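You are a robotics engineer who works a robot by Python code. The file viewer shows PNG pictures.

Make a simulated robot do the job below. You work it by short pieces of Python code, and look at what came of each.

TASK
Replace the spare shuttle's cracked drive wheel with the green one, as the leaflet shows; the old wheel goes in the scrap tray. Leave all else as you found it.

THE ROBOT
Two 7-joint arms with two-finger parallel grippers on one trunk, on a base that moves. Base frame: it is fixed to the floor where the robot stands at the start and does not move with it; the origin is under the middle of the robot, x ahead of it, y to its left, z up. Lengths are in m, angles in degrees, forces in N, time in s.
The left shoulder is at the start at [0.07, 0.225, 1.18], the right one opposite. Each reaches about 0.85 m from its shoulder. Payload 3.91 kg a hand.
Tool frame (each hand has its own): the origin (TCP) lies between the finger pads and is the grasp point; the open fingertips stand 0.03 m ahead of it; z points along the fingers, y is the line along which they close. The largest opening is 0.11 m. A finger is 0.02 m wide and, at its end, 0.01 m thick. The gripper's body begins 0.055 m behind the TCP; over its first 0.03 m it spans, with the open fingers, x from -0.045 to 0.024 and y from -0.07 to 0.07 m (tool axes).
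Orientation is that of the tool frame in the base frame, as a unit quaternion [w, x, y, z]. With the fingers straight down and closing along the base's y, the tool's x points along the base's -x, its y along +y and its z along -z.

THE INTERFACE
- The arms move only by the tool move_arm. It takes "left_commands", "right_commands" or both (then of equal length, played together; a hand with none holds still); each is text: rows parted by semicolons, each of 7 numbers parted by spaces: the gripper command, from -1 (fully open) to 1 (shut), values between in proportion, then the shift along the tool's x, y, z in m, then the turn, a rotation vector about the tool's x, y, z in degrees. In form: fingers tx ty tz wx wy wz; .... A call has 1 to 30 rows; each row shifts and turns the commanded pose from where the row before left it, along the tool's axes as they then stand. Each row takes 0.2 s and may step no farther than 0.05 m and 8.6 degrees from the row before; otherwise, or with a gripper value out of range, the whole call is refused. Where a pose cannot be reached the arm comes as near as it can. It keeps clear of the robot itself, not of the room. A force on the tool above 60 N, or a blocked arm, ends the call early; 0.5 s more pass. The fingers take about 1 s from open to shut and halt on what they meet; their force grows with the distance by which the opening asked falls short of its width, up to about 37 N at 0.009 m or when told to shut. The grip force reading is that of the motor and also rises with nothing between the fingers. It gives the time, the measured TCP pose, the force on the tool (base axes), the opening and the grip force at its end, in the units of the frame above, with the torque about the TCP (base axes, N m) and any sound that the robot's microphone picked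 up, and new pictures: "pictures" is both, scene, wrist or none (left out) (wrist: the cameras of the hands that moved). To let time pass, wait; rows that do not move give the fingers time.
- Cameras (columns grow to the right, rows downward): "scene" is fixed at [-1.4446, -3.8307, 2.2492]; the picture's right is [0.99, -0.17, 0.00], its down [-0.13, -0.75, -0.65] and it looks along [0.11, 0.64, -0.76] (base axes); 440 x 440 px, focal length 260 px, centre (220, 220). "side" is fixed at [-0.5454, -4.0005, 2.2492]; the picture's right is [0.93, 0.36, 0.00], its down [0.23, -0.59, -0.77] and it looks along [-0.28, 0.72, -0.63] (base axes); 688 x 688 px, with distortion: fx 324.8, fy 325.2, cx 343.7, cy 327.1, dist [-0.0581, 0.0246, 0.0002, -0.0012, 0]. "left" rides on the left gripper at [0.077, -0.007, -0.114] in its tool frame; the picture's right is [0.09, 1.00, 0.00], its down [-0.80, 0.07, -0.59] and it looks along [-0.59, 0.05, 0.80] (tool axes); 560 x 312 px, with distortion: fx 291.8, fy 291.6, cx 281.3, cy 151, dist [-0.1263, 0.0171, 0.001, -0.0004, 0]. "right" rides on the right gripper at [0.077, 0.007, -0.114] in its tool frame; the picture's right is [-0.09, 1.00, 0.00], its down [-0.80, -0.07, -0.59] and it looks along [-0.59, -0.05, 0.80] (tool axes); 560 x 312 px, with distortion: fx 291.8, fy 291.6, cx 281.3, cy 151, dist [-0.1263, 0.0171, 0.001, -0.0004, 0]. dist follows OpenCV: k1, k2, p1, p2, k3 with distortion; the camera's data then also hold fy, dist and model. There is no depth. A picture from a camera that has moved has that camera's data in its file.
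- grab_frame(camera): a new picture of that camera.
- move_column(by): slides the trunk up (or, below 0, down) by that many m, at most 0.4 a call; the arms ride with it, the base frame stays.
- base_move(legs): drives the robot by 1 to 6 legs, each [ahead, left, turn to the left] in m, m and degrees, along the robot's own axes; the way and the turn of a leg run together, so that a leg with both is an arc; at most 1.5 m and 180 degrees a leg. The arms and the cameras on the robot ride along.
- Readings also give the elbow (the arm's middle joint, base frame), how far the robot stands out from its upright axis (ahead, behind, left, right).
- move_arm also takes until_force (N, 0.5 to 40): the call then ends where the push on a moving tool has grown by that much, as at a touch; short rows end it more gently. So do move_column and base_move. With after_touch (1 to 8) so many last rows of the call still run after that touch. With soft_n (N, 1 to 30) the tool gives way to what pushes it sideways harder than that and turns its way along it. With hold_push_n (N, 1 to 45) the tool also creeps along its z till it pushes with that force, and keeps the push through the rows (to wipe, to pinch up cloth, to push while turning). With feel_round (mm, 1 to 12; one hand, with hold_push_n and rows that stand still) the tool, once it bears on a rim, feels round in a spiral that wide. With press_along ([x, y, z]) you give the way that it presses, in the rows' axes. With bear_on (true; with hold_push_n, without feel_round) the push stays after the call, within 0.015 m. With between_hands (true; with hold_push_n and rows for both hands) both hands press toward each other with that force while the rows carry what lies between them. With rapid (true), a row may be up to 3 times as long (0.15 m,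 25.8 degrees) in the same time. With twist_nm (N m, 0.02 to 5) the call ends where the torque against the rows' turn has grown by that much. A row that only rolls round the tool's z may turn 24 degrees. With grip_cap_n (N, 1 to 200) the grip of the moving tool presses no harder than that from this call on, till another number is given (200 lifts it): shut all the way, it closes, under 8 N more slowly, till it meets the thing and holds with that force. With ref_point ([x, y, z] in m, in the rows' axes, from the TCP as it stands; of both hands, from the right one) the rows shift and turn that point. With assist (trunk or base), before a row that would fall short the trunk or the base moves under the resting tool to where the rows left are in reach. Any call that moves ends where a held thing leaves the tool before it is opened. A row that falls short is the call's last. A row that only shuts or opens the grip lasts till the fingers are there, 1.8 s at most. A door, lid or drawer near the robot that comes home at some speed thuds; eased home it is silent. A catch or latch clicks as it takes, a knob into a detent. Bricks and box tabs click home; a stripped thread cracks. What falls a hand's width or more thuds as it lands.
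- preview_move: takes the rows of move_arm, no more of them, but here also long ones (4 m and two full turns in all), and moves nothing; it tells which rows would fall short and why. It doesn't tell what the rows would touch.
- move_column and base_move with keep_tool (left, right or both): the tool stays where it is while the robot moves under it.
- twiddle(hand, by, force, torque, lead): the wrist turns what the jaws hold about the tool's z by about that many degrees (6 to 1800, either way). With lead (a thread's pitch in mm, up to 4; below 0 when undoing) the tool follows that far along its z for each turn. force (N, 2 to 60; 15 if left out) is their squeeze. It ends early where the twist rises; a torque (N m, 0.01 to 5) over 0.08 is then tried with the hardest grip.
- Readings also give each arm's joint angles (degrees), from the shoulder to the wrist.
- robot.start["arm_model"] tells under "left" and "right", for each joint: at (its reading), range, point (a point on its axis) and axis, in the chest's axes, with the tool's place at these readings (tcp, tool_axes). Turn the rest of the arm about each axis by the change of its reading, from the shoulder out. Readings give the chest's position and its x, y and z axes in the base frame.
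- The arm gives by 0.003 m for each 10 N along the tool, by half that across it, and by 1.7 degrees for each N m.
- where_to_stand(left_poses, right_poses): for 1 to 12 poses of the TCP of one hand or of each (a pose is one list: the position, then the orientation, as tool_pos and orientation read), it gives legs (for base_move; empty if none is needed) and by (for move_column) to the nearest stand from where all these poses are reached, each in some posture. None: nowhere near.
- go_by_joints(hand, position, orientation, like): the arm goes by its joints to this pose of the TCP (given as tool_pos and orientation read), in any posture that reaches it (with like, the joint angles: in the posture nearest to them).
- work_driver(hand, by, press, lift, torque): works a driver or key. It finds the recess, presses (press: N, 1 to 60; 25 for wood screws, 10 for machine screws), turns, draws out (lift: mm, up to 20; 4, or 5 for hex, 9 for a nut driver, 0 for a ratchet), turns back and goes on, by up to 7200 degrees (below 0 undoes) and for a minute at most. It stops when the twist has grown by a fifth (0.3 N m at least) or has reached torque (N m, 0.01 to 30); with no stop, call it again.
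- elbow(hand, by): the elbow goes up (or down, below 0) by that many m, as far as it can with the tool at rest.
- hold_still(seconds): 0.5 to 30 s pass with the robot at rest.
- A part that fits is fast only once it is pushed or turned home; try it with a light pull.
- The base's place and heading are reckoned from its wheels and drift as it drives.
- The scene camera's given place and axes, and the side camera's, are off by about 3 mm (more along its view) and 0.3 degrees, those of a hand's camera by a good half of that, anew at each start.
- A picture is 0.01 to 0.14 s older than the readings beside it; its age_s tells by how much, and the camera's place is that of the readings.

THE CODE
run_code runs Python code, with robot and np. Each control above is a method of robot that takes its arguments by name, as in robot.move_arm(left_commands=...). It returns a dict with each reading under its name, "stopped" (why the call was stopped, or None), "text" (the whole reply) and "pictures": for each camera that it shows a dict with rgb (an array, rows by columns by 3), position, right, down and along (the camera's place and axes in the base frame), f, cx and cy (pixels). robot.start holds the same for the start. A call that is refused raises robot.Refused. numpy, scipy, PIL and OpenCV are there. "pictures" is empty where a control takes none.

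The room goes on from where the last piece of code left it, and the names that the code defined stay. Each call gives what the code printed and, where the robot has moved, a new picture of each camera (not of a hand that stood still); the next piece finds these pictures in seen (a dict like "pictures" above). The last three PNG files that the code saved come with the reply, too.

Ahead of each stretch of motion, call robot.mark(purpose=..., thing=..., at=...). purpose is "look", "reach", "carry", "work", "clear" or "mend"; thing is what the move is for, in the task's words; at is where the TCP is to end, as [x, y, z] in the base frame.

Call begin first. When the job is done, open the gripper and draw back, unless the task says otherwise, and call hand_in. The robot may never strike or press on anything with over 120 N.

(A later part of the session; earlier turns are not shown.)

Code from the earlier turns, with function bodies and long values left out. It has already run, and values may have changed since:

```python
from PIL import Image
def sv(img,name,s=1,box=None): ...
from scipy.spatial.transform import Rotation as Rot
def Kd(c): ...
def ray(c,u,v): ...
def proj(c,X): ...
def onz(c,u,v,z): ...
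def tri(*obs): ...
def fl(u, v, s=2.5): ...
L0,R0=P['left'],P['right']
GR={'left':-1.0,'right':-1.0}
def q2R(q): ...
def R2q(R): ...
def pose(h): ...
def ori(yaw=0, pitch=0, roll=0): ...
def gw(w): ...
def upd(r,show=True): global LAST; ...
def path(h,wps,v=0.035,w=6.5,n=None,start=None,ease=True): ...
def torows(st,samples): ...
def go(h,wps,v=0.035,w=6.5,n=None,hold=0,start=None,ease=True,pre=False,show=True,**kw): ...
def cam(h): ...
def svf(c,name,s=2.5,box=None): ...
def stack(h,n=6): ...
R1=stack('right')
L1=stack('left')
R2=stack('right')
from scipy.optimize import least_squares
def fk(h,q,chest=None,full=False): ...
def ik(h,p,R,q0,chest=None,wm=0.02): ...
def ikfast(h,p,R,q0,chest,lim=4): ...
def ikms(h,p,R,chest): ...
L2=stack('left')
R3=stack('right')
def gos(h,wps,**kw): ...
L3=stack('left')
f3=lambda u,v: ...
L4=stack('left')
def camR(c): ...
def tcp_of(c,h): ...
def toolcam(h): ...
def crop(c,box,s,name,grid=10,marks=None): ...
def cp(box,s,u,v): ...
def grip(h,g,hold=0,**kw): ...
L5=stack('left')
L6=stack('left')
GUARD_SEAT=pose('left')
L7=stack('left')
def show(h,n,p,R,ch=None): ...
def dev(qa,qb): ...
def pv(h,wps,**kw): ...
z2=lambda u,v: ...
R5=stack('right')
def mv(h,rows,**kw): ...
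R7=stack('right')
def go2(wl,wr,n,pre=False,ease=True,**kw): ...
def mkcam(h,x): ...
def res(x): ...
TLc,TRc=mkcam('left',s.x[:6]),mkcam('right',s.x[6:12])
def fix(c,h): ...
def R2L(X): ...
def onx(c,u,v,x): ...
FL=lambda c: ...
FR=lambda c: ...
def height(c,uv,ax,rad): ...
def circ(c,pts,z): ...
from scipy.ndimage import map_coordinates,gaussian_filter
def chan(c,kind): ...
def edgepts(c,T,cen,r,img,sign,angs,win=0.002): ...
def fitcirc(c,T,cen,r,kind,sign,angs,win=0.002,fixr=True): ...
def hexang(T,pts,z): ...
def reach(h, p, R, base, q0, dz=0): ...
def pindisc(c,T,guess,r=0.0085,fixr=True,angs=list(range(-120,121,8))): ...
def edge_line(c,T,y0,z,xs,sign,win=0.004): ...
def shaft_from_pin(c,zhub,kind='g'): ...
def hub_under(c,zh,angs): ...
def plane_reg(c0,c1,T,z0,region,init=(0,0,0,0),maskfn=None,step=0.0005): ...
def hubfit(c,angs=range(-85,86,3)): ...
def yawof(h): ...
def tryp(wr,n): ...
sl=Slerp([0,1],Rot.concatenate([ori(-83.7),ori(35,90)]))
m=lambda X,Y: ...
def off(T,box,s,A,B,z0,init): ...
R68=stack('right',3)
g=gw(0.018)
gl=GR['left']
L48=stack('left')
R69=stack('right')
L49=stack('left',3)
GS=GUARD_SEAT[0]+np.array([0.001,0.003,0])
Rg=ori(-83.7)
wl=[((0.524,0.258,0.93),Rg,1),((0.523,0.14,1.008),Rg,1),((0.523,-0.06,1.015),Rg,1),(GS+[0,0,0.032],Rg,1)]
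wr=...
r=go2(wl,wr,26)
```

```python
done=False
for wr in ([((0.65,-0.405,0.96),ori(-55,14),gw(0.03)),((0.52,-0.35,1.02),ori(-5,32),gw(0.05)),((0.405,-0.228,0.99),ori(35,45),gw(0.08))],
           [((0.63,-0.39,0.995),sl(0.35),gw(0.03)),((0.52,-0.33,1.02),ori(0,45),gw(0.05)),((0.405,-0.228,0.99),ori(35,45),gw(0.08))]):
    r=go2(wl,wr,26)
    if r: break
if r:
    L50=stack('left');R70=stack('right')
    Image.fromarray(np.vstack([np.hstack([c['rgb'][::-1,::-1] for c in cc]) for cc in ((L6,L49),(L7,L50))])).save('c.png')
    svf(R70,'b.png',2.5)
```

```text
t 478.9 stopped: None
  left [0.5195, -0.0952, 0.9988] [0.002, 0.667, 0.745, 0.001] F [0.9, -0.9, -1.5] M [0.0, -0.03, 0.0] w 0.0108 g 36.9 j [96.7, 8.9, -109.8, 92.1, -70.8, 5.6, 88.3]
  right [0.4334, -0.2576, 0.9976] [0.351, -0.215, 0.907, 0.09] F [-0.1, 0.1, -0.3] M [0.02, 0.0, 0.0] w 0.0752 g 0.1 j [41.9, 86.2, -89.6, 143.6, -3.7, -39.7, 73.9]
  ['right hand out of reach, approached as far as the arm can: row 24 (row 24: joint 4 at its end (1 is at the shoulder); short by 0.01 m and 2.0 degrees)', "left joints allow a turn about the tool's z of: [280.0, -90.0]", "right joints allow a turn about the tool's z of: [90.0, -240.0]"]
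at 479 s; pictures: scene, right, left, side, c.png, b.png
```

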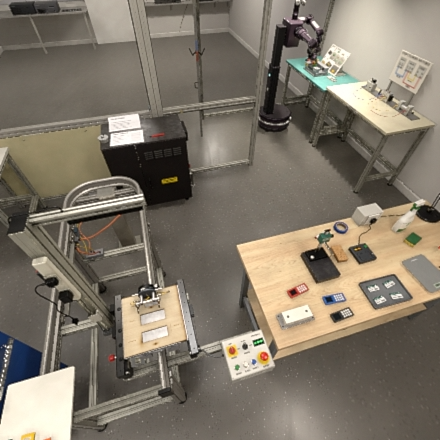

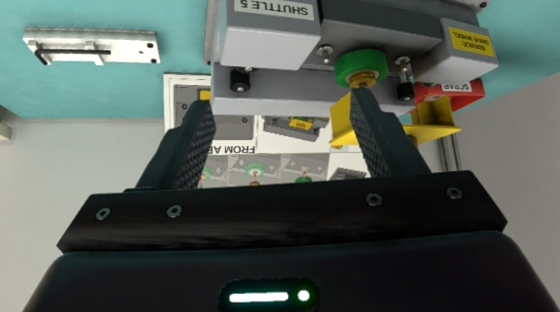

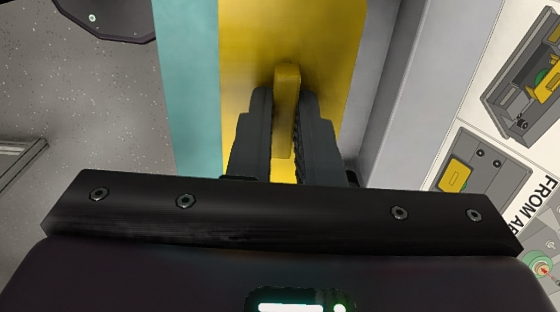

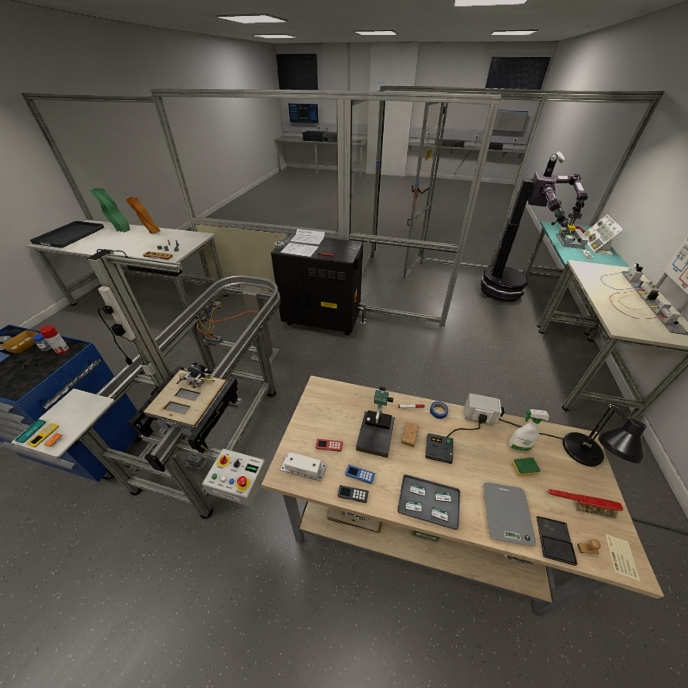

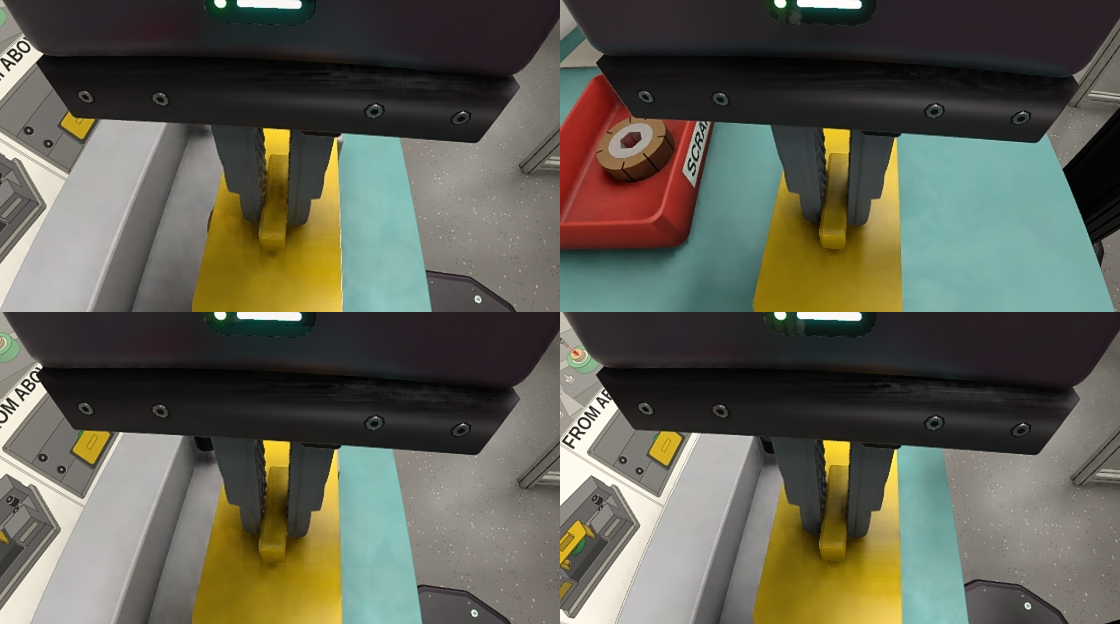

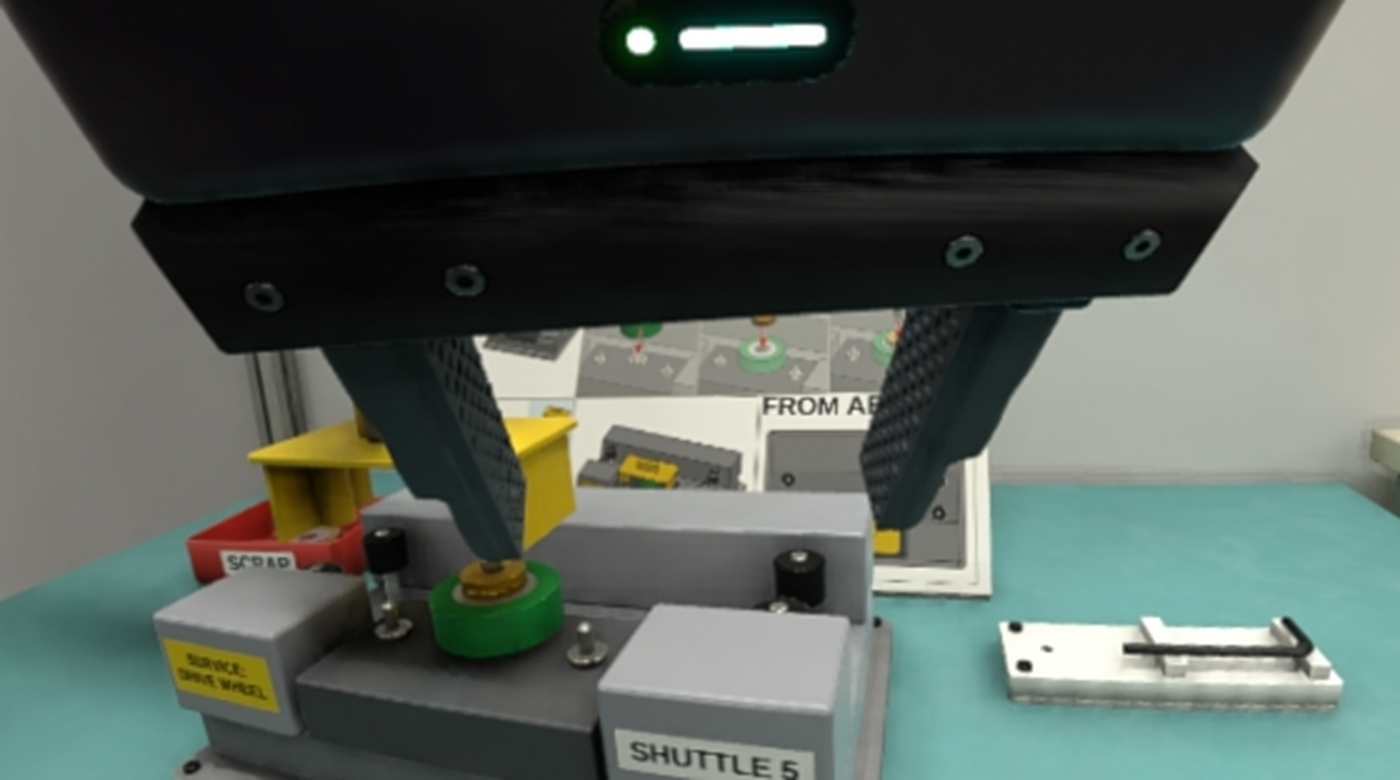

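```python
pl,Rl=pose('left');pr,Rr=pose('right')
t=GS+[0,0,0.021]
r=go2([(t+[0,0.003,0.012],Rg,1),(t,Rg,1)],[(pr,Rr,-1)],6)
L51=stack('left');R71=stack('right')
Image.fromarray(np.vstack([np.hstack([c['rgb'][::-1,::-1] for c in cc]) for cc in ((L7,L51),)])).save('c.png')
crop(R71,(90,170,270,290),7,'b.png')
```

```text
t 480.5 stopped: None
  left [0.524, -0.1138, 0.9693] [0.0, 0.667, 0.745, 0.002] F [0.3, -0.3, -0.9] M [0.02, 0.0, 0.02] w 0.0108 g 36.8 j [93.1, 4.0, -111.5, 85.4, -69.0, 4.5, 87.0]
  right [0.4335, -0.2578, 0.9981] [0.349, -0.213, 0.908, 0.093] F [0.2, 0.1, -0.1] M [0.02, 0.01, -0.03] w 0.1096 g 0.0 j [42.1, 86.4, -89.3, 143.6, -4.5, -39.3, 74.8]
  ["left joints allow a turn about the tool's z of: [280.0, -90.0]", "right joints allow a turn about the tool's z of: [90.0, -240.0]"]
at 481 s; pictures: scene, right, left, side, c.png, b.png
```

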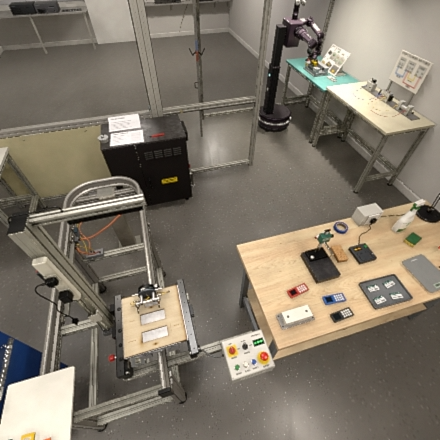

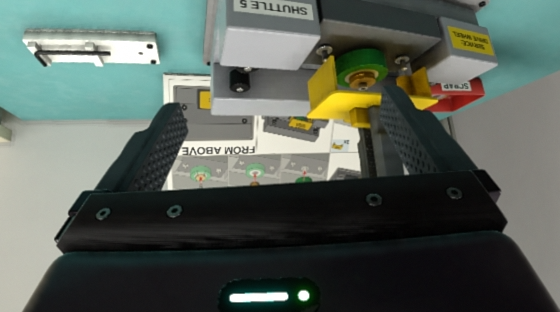

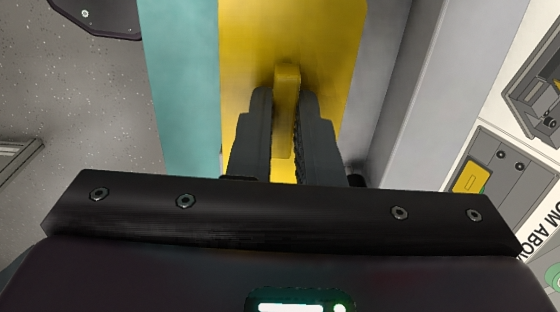

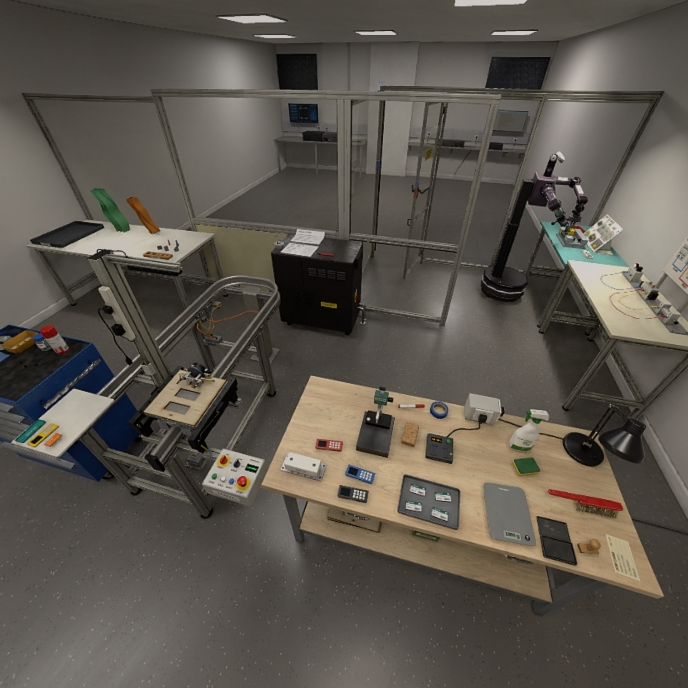

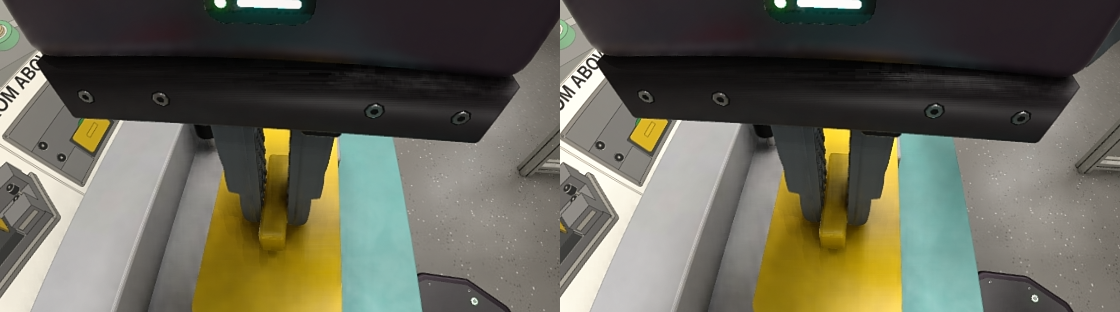

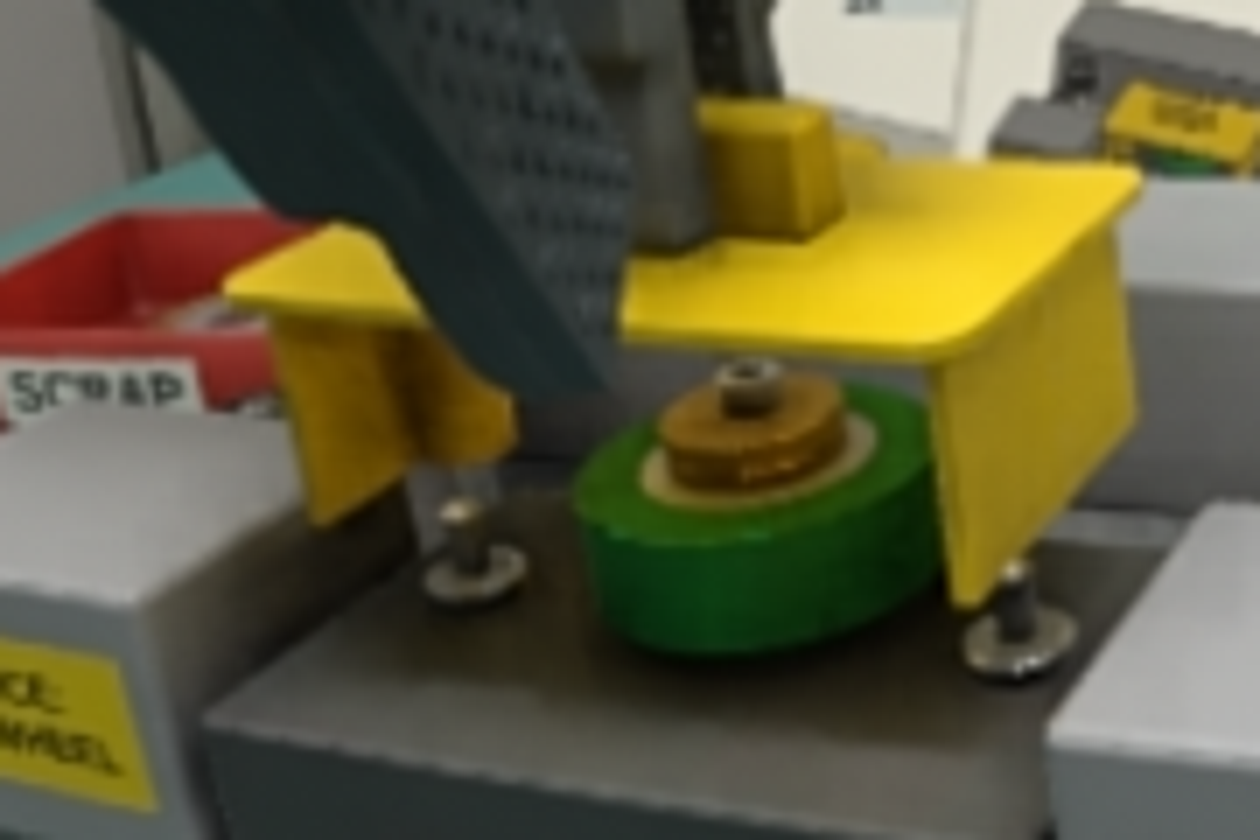

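```python
X1,e=tri((FL(L7),*fl(91,133,1)),(FR(R1),*fl(366,289,1)),(FL(L2),*fl(996-560,546-312,1)))
print('panel guard',X1,e)
b1=onz(FL(L2),*fl(808-560,571-312,1),0.802);b2=onz(FL(L2),*fl(1034-560,560-312,1),0.802);print(b1,b2)
nL=np.cross(b2-b1,X1-b1);nL/=np.linalg.norm(nL);print(nL)
def depthpts(c0):
    """3D points (tool frame of c0) for static background px of a picture of the guard at its seat"""
    W=FL(c0);p0,R0_=tcp_of(c0,'left')
    g=chan(c0,'g').astype(float);gm=np.hypot(*np.gradient(gaussian_filter(g,1)))
    out=[];lab=[]
    for vf in range(100,308):
        for uf in range(4,556):
            u,v=559-uf,311-vf
            if gm[v,u]<2.0: continue
            ytop=119+ (uf-75)*0.058+4 if uf>70 else 120
            if vf<ytop: continue
            o,d=ray(W,u,v)
            Pw=o+d*(0.895-o[2])/d[2]; s=(Rot.from_euler('z',-6.3,degrees=True).apply(Pw-[0.5358,-0.1145,0]))[0]
            if uf<185:
                if s>XB+0.004:
                    Q=o+d*((b1-o)@nL)/(d@nL)
                    if Q[2]>0.81: out.append(Q);lab.append(0)
                elif s>XF-0.003: out.append(Pw);lab.append(1)
            elif uf>350:
                Q=o+d*(0.80-o[2])/d[2]; sb=(Rot.from_euler('z',-6.3,degrees=True).apply(Q-[0.5358,-0.1145,0]))[0]
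                if abs(sb-XE)<0.003: out.append(Q);lab.append(2)
                elif sb<XE-0.005 and 160<vf<262 and uf<505: out.append(o+d*(0-o[2])/d[2]);lab.append(3)
    return R0_.inv().apply(np.array(out)-p0),np.array(lab)
def sx(c,u,v,z): return Rot.from_euler('z',-6.3,degrees=True).apply(onz(FL(c),*fl(u,v,1),z)-[0.5358,-0.1145,0])[0]
XB=sx(L7,33,311,0.895);XF=sx(L7,108,311,0.895);XE=sx(L7,408,220,0.80);print(XB,sx(L7,120,124,0.895),XF,XE)
def reg6(c0,c1,init):
    Pt,lab=depthpts(c0);uv=proj(TLc,Pt)
    def prep(c,s):
        g=np.log(chan(c,'g')+10);return gaussian_filter(g,s)-gaussian_filter(g,s*4)
    x=np.array(init,float)
    for s_ in (2.5,1.5,0.9):
        a,b=prep(c0,s_),prep(c1,s_);v0=map_coordinates(a,[uv[:,1],uv[:,0]],order=1)
        wgt=np.array([0.6,1.5,1.5,1.5])[lab]
        def f(x):
            u=proj(TLc,Rot.from_rotvec(x[3:],degrees=True).apply(Pt)+x[:3]/1000);return wgt*(map_coordinates(b,[u[:,1],u[:,0]],order=1,mode='nearest')-v0)
        st=np.array([.05]*3+[.02]*3)
        x=least_squares(f,x,loss='soft_l1',f_scale=0.03,jac=lambda x:np.stack([(f(x+e*st)-f(x-e*st))/(2*s) for e,s in zip(np.eye(6),st)],1)).x
    return x.round(2),np.bincount(lab),float(np.abs(f(x)).mean())
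print('L7->L51',reg6(L7,L51,[0]*6))
print('L7->L6',reg6(L7,L6,[0,0,-22,0,0,0]))
print('L51->L6',reg6(L51,L6,[0,0,-21,0,0,0]))
print('L51->L5',reg6(L51,L5,[0,0,-21,0,0,0]))
Image.fromarray(np.hstack([np.array(crop(c,(180,120,360,312),3,None)) for c in (L6,L7,L51)])).save('a.png')
```

```text
panel guard [ 0.7778 -0.2256  0.8339] [0.0034, 0.0036, 0.0026]
[0.7178 0.1108 0.802 ] [ 0.764  -0.3123  0.802 ]
[-0.8041 -0.0877  0.588 ]
0.141271717538311 0.14533282820920773 0.08863470686886306 -0.1450399971277399
L7->L51 (array([ 0.55, -0.69, -1.91, -0.12, -0.32, -0.47]), array([6514, 1187,  779, 1100]), 0.012187198584137209)
L7->L6 (array([16.67,  8.93, -2.98, -2.05, -3.64,  3.08]), array([6514, 1187,  779, 1100]), 0.0512051599245243)
L51->L6 (array([10.91,  7.59, -6.93, -1.34, -2.37,  2.6 ]), array([6822, 1215,  432, 1148]), 0.041757924013322824)
L51->L5 (array([10.29,  6.55, -7.6 , -1.23, -2.11,  2.45]), array([6822, 1215,  432, 1148]), 0.0412479337965996)
at 481 s; pictures: a.png
```

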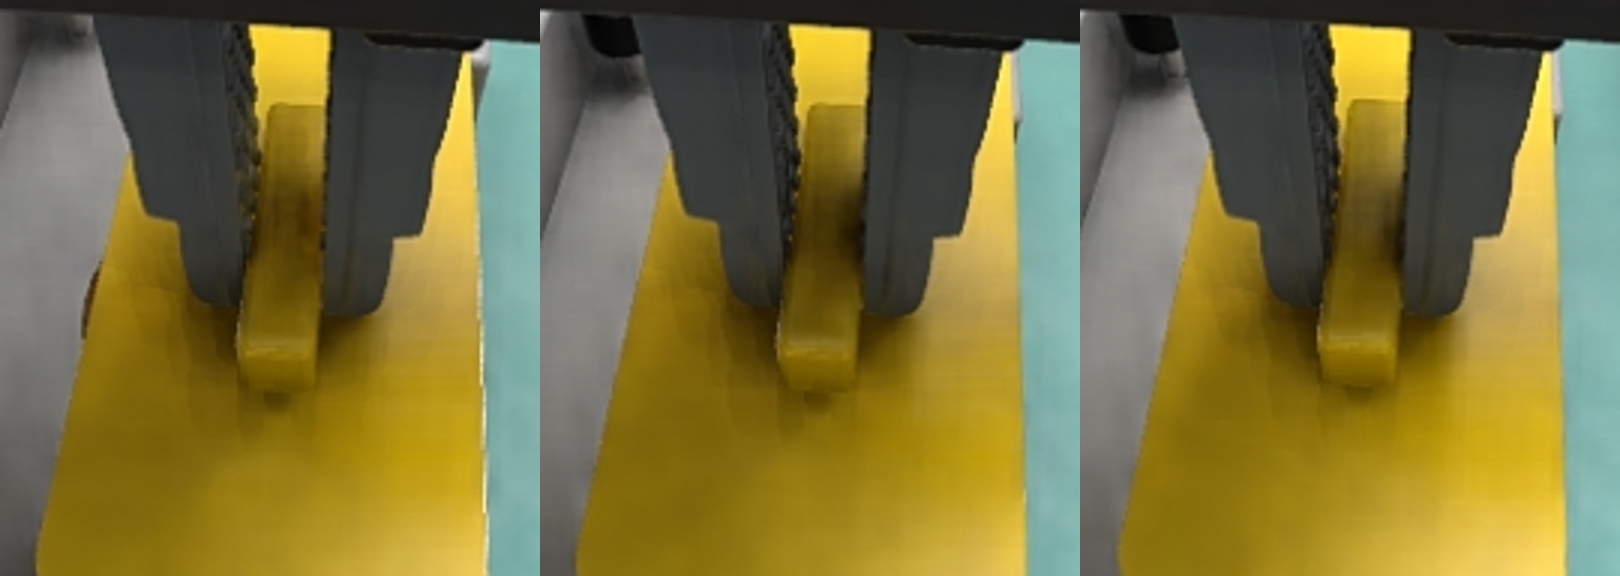

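```python
def reg6(c0,c1,init):
    Pt,lab=depthpts(c0);x=np.array(init,float)
    u=proj(TLc,Pt+x[:3]/1000);uf=559-u[:,0];vf=311-u[:,1]
    ok=(uf>5)&(uf<554)&(vf<305)&(vf>np.where(uf>60,127+(uf-75)*0.058,124))&((uf<185)|(uf>352))
    Pt=Pt[ok];lab=lab[ok];uv=proj(TLc,Pt)
    def prep(c,s):
        g=np.log(chan(c,'g')+10);return gaussian_filter(g,s)-gaussian_filter(g,s*3)
    for s_ in (2.5,1.5,0.9):
        a,b=prep(c0,s_),prep(c1,s_);v0=map_coordinates(a,[uv[:,1],uv[:,0]],order=1)
        wgt=np.array([0.6,1.5,1.5,1.5])[lab]
        def f(x):
            u=proj(TLc,Rot.from_rotvec(x[3:],degrees=True).apply(Pt)+x[:3]/1000);return wgt*(map_coordinates(b,[u[:,1],u[:,0]],order=1,mode='nearest')-v0)
        st=np.array([.05]*3+[.02]*3)
        x=least_squares(f,x,loss='soft_l1',f_scale=0.03,jac=lambda x:np.stack([(f(x+e*st)-f(x-e*st))/(2*s) for e,s in zip(np.eye(6),st)],1)).x
    return x.round(2),np.bincount(lab),float(np.abs(f(x)).mean())
for nm,a,b,i in (('L6->L7',L6,L7,22),('L6->L51',L6,L51,20),('L5->L51',L5,L51,20),('L5->L6',L5,L6,0),('L7->L51',L7,L51,0)):
    x=reg6(a,b,[0,0,i,0,0,0]);print(nm,x,'at pins',(Rot.from_rotvec(x[0][3:],degrees=True).apply([0,0,65])+x[0][:3]-[0,0,65]).round(2))
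    pa,Ra=tcp_of(a,'left');pb,Rb=tcp_of(b,'left');print('   readings',(Rb.inv().apply(pa-pb)*1000).round(1),(Rb.inv()*Ra).as_rotvec(degrees=True).round(2))
print('guard in hand',plane_reg(L6,L51,TLc,0.018,(-0.03,0.026,-0.003,0.004)))
```

```text
L6->L7 (array([-1.07, -0.91, 22.55,  0.22,  0.24, -0.18]), array([4152, 1247,  747, 1002]), 0.02118371228900527) at pins [-0.8  -1.16 22.55]
   readings [ 1.1 -2.2 22.9] [ 0.11  0.01 -0.13]
L6->L51 (array([-1.9 , -1.31, 20.64,  0.15,  0.08, -0.83]), array([4152, 1250,  747, 1002]), 0.02525003908255518) at pins [-1.81 -1.48 20.64]
   readings [-2.3 -4.1 21.2] [ 0.06 -0.33  0.05]
L5->L51 (array([-0.71,  5.44, 18.23,  1.44, -0.53, -0.35]), array([4142, 1176,  760, 1025]), 0.031733138564053714) at pins [-1.32  3.81 18.21]
   readings [-2.9 -3.6 22.5] [-0.04 -0.46  0.07]
L5->L6 (array([-0.23,  0.66,  0.19, -0.1 , -0.07,  0.02]), array([3871, 1149,  763, 1025]), 0.007167997102644663) at pins [-0.31  0.77  0.19]
   readings [-0.6  0.5  1.3] [-0.09 -0.13  0.02]
L7->L51 (array([ 0.52, -0.69, -1.93, -0.12, -0.31, -0.47]), array([6130, 1146,  747, 1100]), 0.010322878833986322) at pins [ 0.17 -0.55 -1.93]
   readings [-3.2 -1.9 -1.7] [-0.06 -0.35  0.18]
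guard in hand [-0.8246 -0.0039 -0.1876 -0.2762]
at 481 s; pictures: none, as the robot has not moved
```

```python
robot.mark(purpose='carry',thing='yellow guard',at=[0.5225,-0.114,0.949])
r=mv('left',[(1,0,-0.0008,0.003,0,0,-0.25)]*2+[(1,0,0,0.002)]*9,until_force=6)
L52=stack('left');R72=stack('right')
print(reg6(L6,L52,[0,0,(r['left_tool_pos'][2]-0.9487)*1000,0,0,0]))
crop(R72,(90,170,270,290),7,'b.png')
Image.fromarray(np.hstack([c['rgb'][::-1,::-1] for c in (L6,L52)])).save('c.png')
```

```text
t 482.4 stopped: stopped in row 7 (left hand): the force on the tool changed by as much as was asked; the commanded pose now lies on the row's line, as far along as the tool got
  left [0.5216, -0.115, 0.9597] [-0.002, 0.665, 0.747, 0.002] F [-0.1, 1.7, 0.1] M [0.04, 0.01, -0.01] w 0.0108 g 36.5 j [91.9, 3.5, -112.0, 84.7, -68.6, 3.7, 87.2]
  right [0.433, -0.2588, 0.9979] [0.349, -0.213, 0.908, 0.093] F [0.5, -1.1, 0.0] M [-0.01, 0.03, -0.01] w 0.1096 g 0.0 j [42.1, 86.4, -89.3, 143.6, -4.5, -39.3, 74.9]
  ["left joints allow a turn about the tool's z of: [280.0, -90.0]", "stopped in row 7 (left hand): the force on the tool changed by as much as was asked; the commanded pose now lies on the row's line, as far along as the tool got"]
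(array([-1.76,  0.6 , 10.46,  0.06, -0.34, -0.27]), array([4152, 1269,  759, 1002]), 0.017885640015928933)
at 482 s; pictures: scene, left, side, b.png, c.png
```

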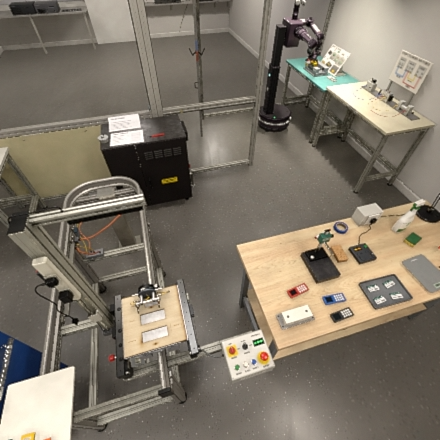

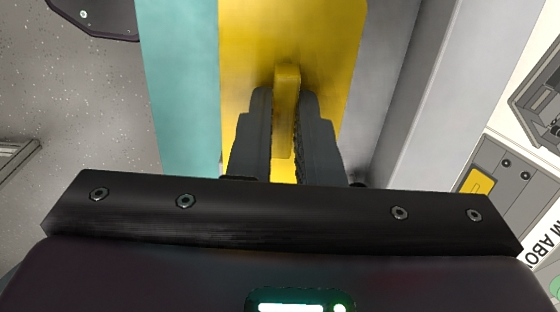

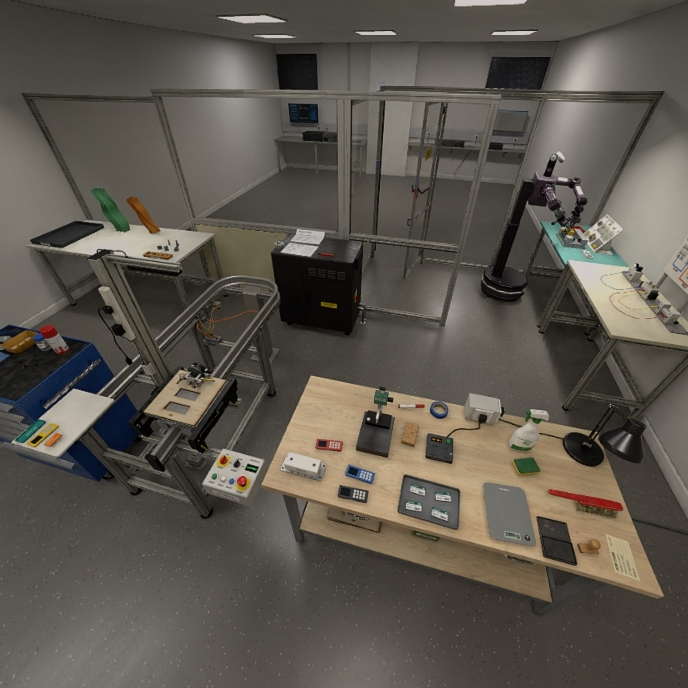

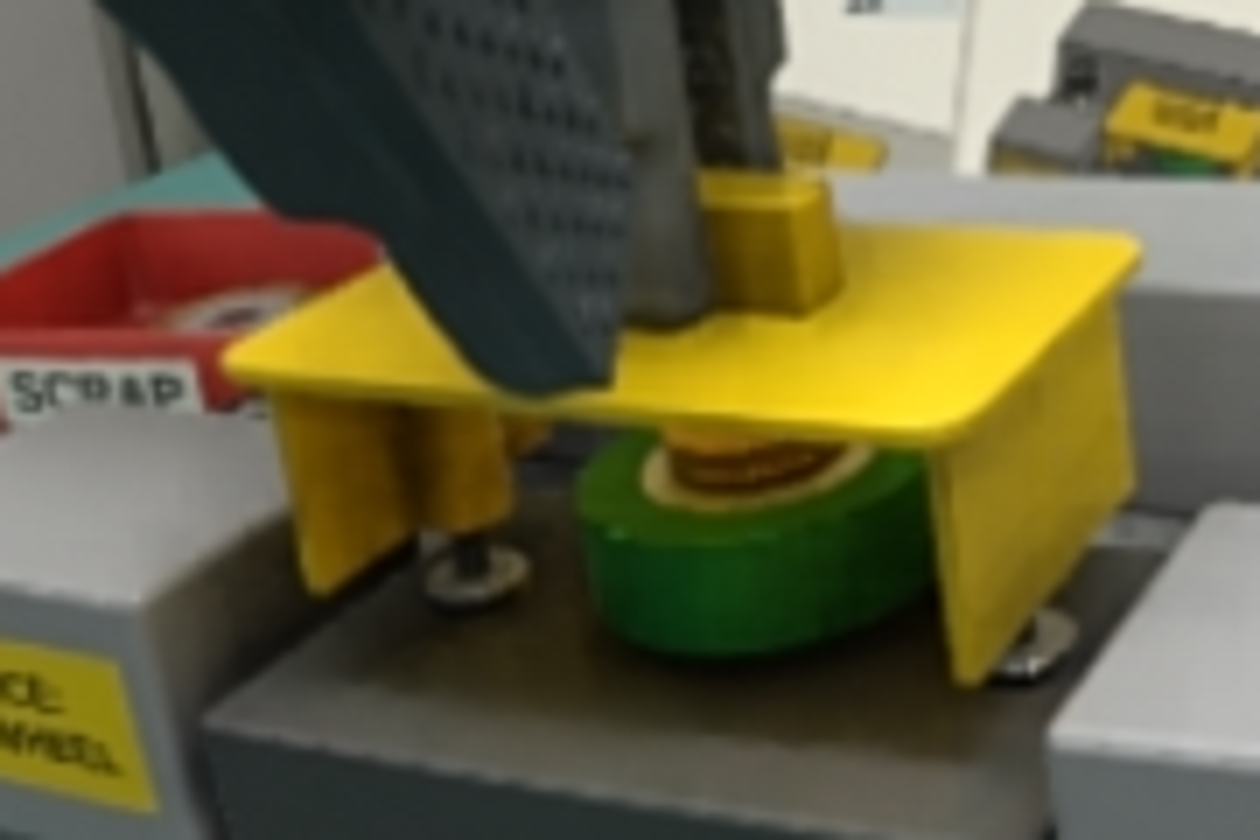

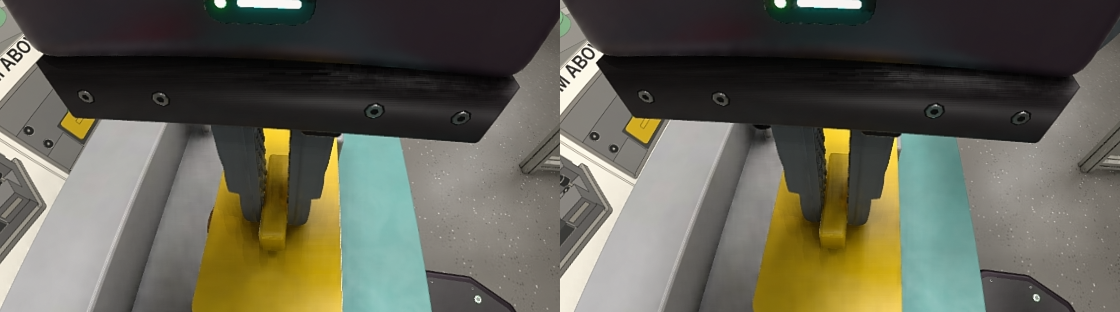

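```python
robot.mark(purpose='work',thing='yellow guard',at=[0.5216,-0.115,0.949])
r=mv('left',[(1,0,0,0)]*6,hold_push_n=22,feel_round=2)
L53=stack('left');R73=stack('right')
print(reg6(L6,L53,[0,0,max(0,(r['left_tool_pos'][2]-0.949)*1000),0,0,0]))
print('guard in hand',plane_reg(L6,L53,TLc,0.018,(-0.03,0.026,-0.003,0.004)))
crop(R73,(90,170,270,290),7,'b.png')
Image.fromarray(np.hstack([c['rgb'][::-1,::-1] for c in (L6,L53)])).save('c.png')
```

```text
t 487.2 stopped: stopped in row 6 (left hand): it sank and bears again, or is held from two sides; the commanded pose is now the measured one
  left [0.5218, -0.1132, 0.9496] [0.0, 0.664, 0.747, -0.001] F [-2.7, 0.6, 1.3] M [-0.05, -0.04, 0.06] w 0.0108 g 37.1 j [90.5, 3.9, -112.3, 83.9, -67.7, 2.7, 86.2]
  right [0.4328, -0.2589, 0.9981] [0.349, -0.214, 0.907, 0.093] F [-0.1, -0.4, 0.0] M [0.0, 0.0, -0.01] w 0.1096 g 0.0 j [42.2, 86.3, -89.2, 143.6, -4.8, -39.3, 75.1]
  ["left joints allow a turn about the tool's z of: [280.0, -90.0]", 'the left tool went since the first touch: [0.0, 0.0015, -0.0102]', 'heard: snap', 'stopped in row 6 (left hand): it sank and bears again, or is held from two sides; the commanded pose is now the measured one']
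(array([-0.41, -0.08,  0.24, -0.2 , -0.29,  0.05]), array([3970, 1249,  751, 1002]), 0.012317512783259599)
guard in hand [-1.0945  0.029   0.1063 -0.1895]
at 487 s; pictures: scene, left, side, b.png, c.png
```

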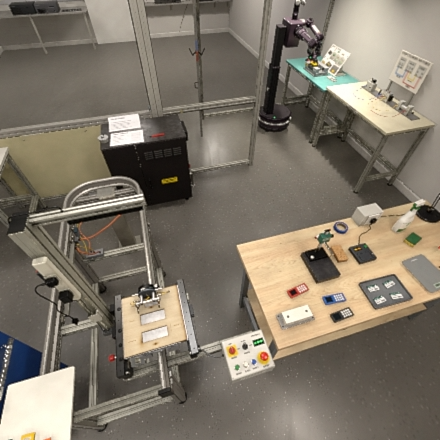

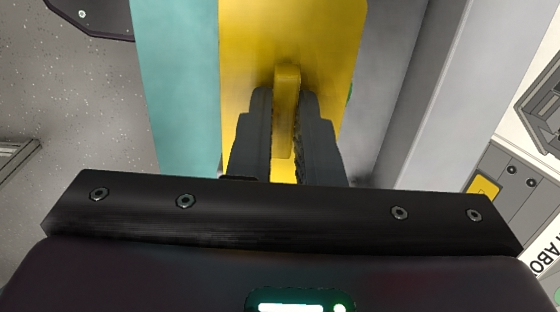

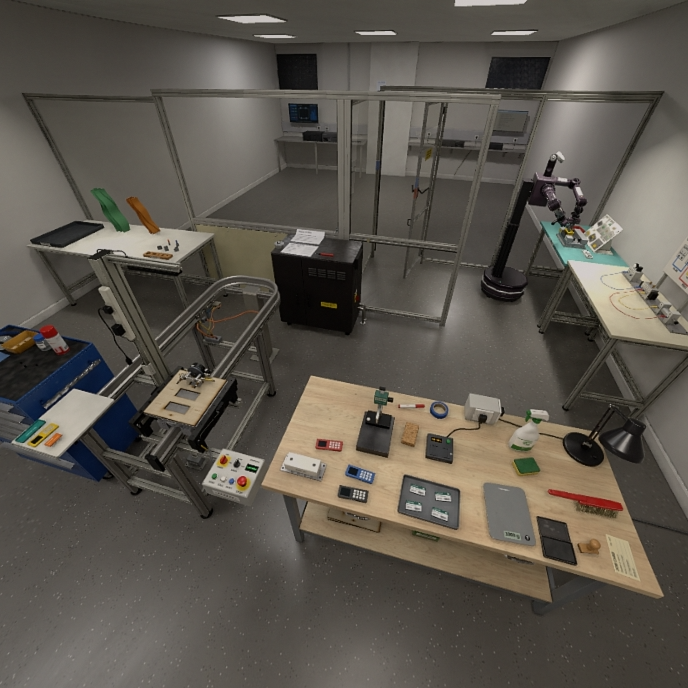

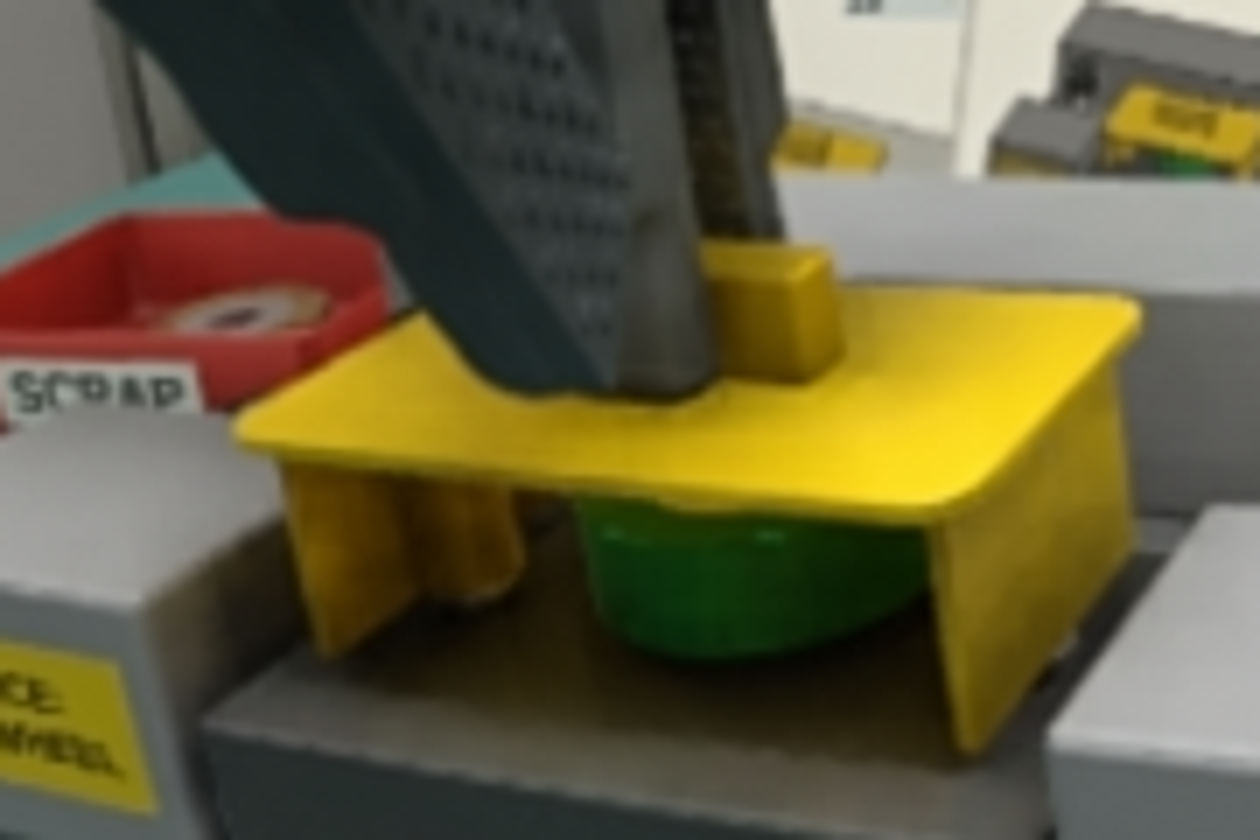

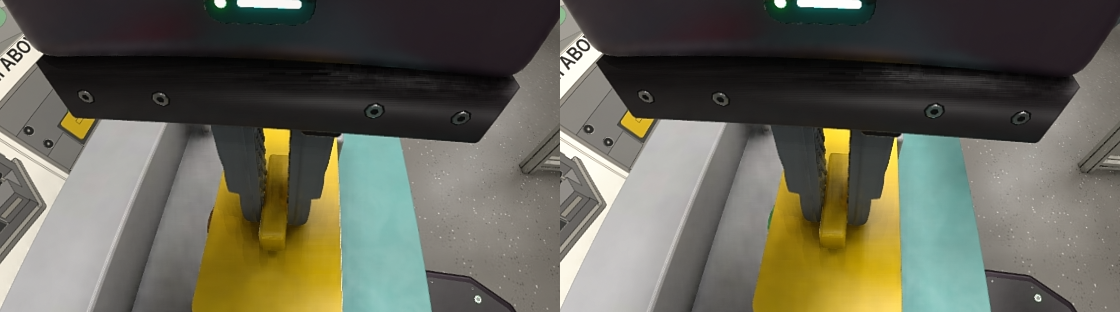

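```python
robot.mark(purpose='work',thing='yellow guard',at=[0.5218,-0.1132,0.951])
r=mv('left',[(1,0,0,-0.0005)]*8,until_force=4.5)
L54=stack('left');R74=stack('right')
print(reg6(L6,L54,[0,0,0,0,0,0]))
a=crop(R73,(110,200,270,290),5,None);b=crop(R74,(110,200,270,290),5,None)
Image.fromarray(np.vstack([np.array(a),np.array(b)])).save('b.png')
```

```text
t 489.0 stopped: stopped in row 6 (left hand): the force on the tool changed by as much as was asked; the commanded pose now lies on the row's line, as far along as the tool got
  left [0.5218, -0.1132, 0.9496] [0.0, 0.664, 0.747, -0.001] F [-1.6, 0.1, -0.8] M [-0.02, 0.02, -0.01] w 0.0108 g 37.0 j [90.5, 4.0, -112.2, 84.2, -67.8, 2.6, 86.3]
  right [0.4328, -0.2591, 0.998] [0.348, -0.214, 0.908, 0.094] F [-0.3, -0.4, -0.4] M [0.01, 0.0, 0.01] w 0.1096 g 0.0 j [42.1, 86.4, -89.3, 143.6, -4.5, -39.3, 74.9]
  ["left joints allow a turn about the tool's z of: [280.0, -90.0]", "stopped in row 6 (left hand): the force on the tool changed by as much as was asked; the commanded pose now lies on the row's line, as far along as the tool got"]
(array([-0.52, -0.06,  0.22, -0.2 , -0.28,  0.04]), array([3883, 1234,  751, 1002]), 0.01200737942967635)
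at 489 s; pictures: scene, side, b.png
```

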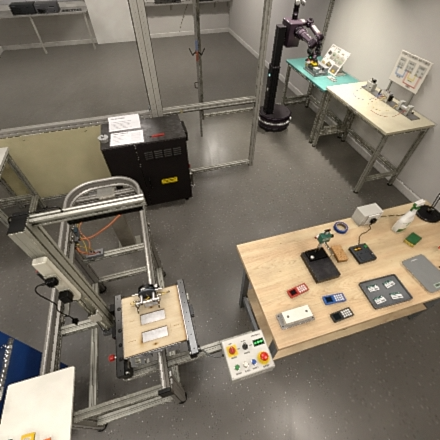

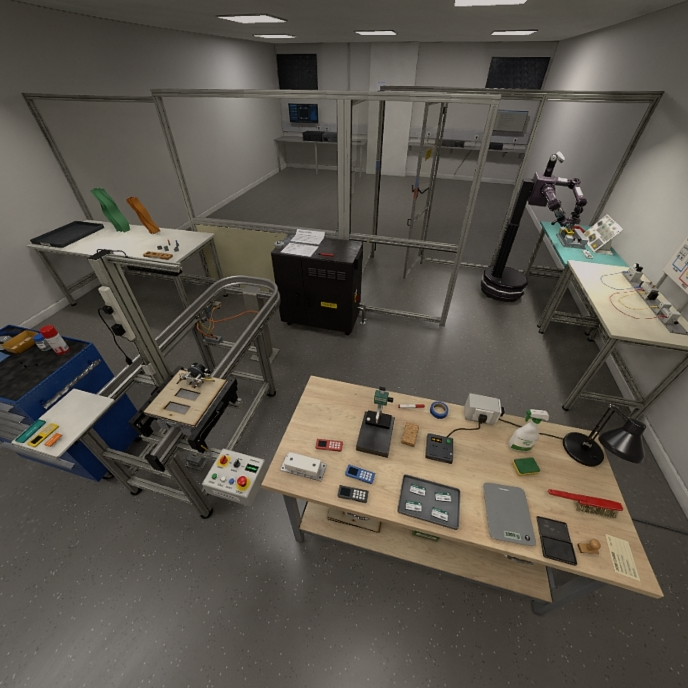

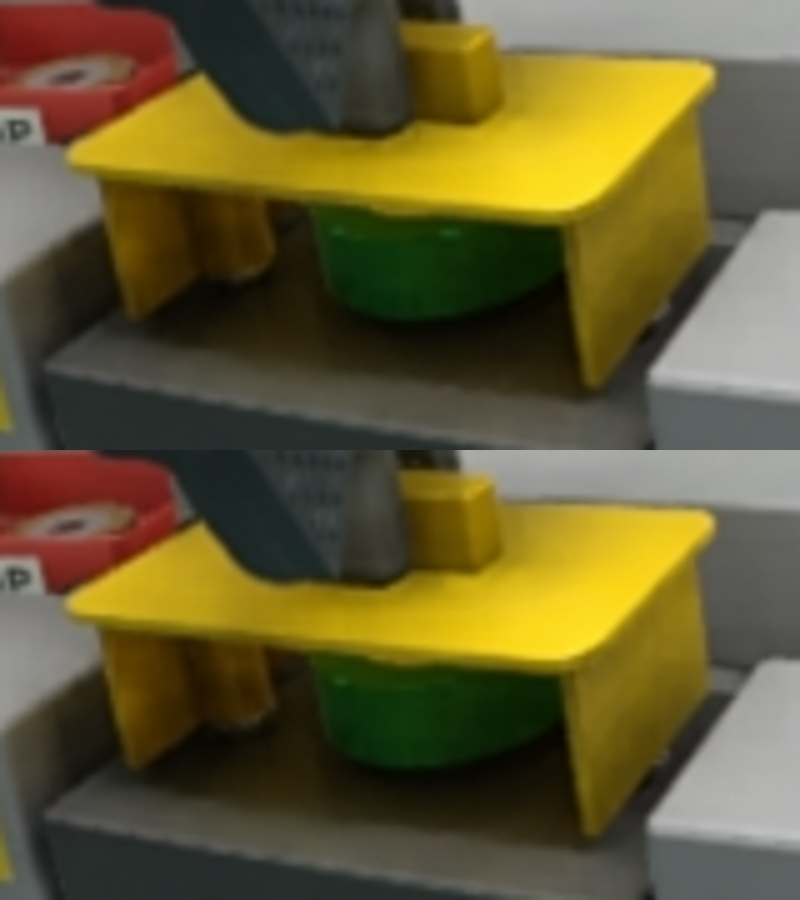

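```python
robot.mark(purpose='clear',thing='yellow guard',at=[0.50,-0.03,1.10])
r=grip('left',gw(0.035),pictures='none')
pl,Rl=pose('left')
r=gos('left',[(pl+[0,0.002,0.045],Rl,gw(0.06)),((0.50,-0.03,1.10),ori(-45),-1)],n=10)
L55=stack('left');R75=stack('right')
svf(L55,'a.png',2.5);svf(R75,'b.png',2.5)
Image.fromarray(np.vstack([np.hstack([c['rgb'][::-1,::-1] for c in cc]) for cc in ((L0,R0),(L1,L3))])).save('c.png')
```

```text
t 489.7 stopped: None
  left [0.5215, -0.1129, 0.9497] [-0.001, 0.664, 0.748, 0.0] F [-1.0, 0.7, 0.2] M [0.01, 0.0, -0.03] w 0.0348 g 0.2 j [90.5, 4.0, -112.2, 84.1, -67.9, 2.7, 86.2]
  right [0.433, -0.2589, 0.9979] [0.348, -0.215, 0.908, 0.094] F [0.0, -0.8, 0.2] M [-0.04, 0.01, 0.0] w 0.1096 g 0.0 j [42.1, 86.3, -89.3, 143.6, -4.5, -39.3, 74.9]
  ["left joints allow a turn about the tool's z of: [280.0, -90.0]"]
t 492.2 stopped: None
  left [0.5022, -0.0281, 1.1] [0.001, 0.383, 0.924, 0.0] F [0.1, -0.8, -0.2] M [0.0, -0.01, 0.01] w 0.11 g 0.2 j [114.8, 21.9, -111.1, 108.8, -71.8, 17.9, 129.5]
  right [0.4329, -0.2588, 0.9979] [0.348, -0.215, 0.908, 0.094] F [0.6, -0.1, -0.4] M [0.01, 0.0, -0.01] w 0.1096 g 0.1 j [42.1, 86.5, -89.3, 143.6, -4.5, -39.1, 74.9]
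  ["left joints allow a turn about the tool's z of: [320.0, -40.0]"]
at 492 s; pictures: scene, left, side, a.png, b.png, c.png
```

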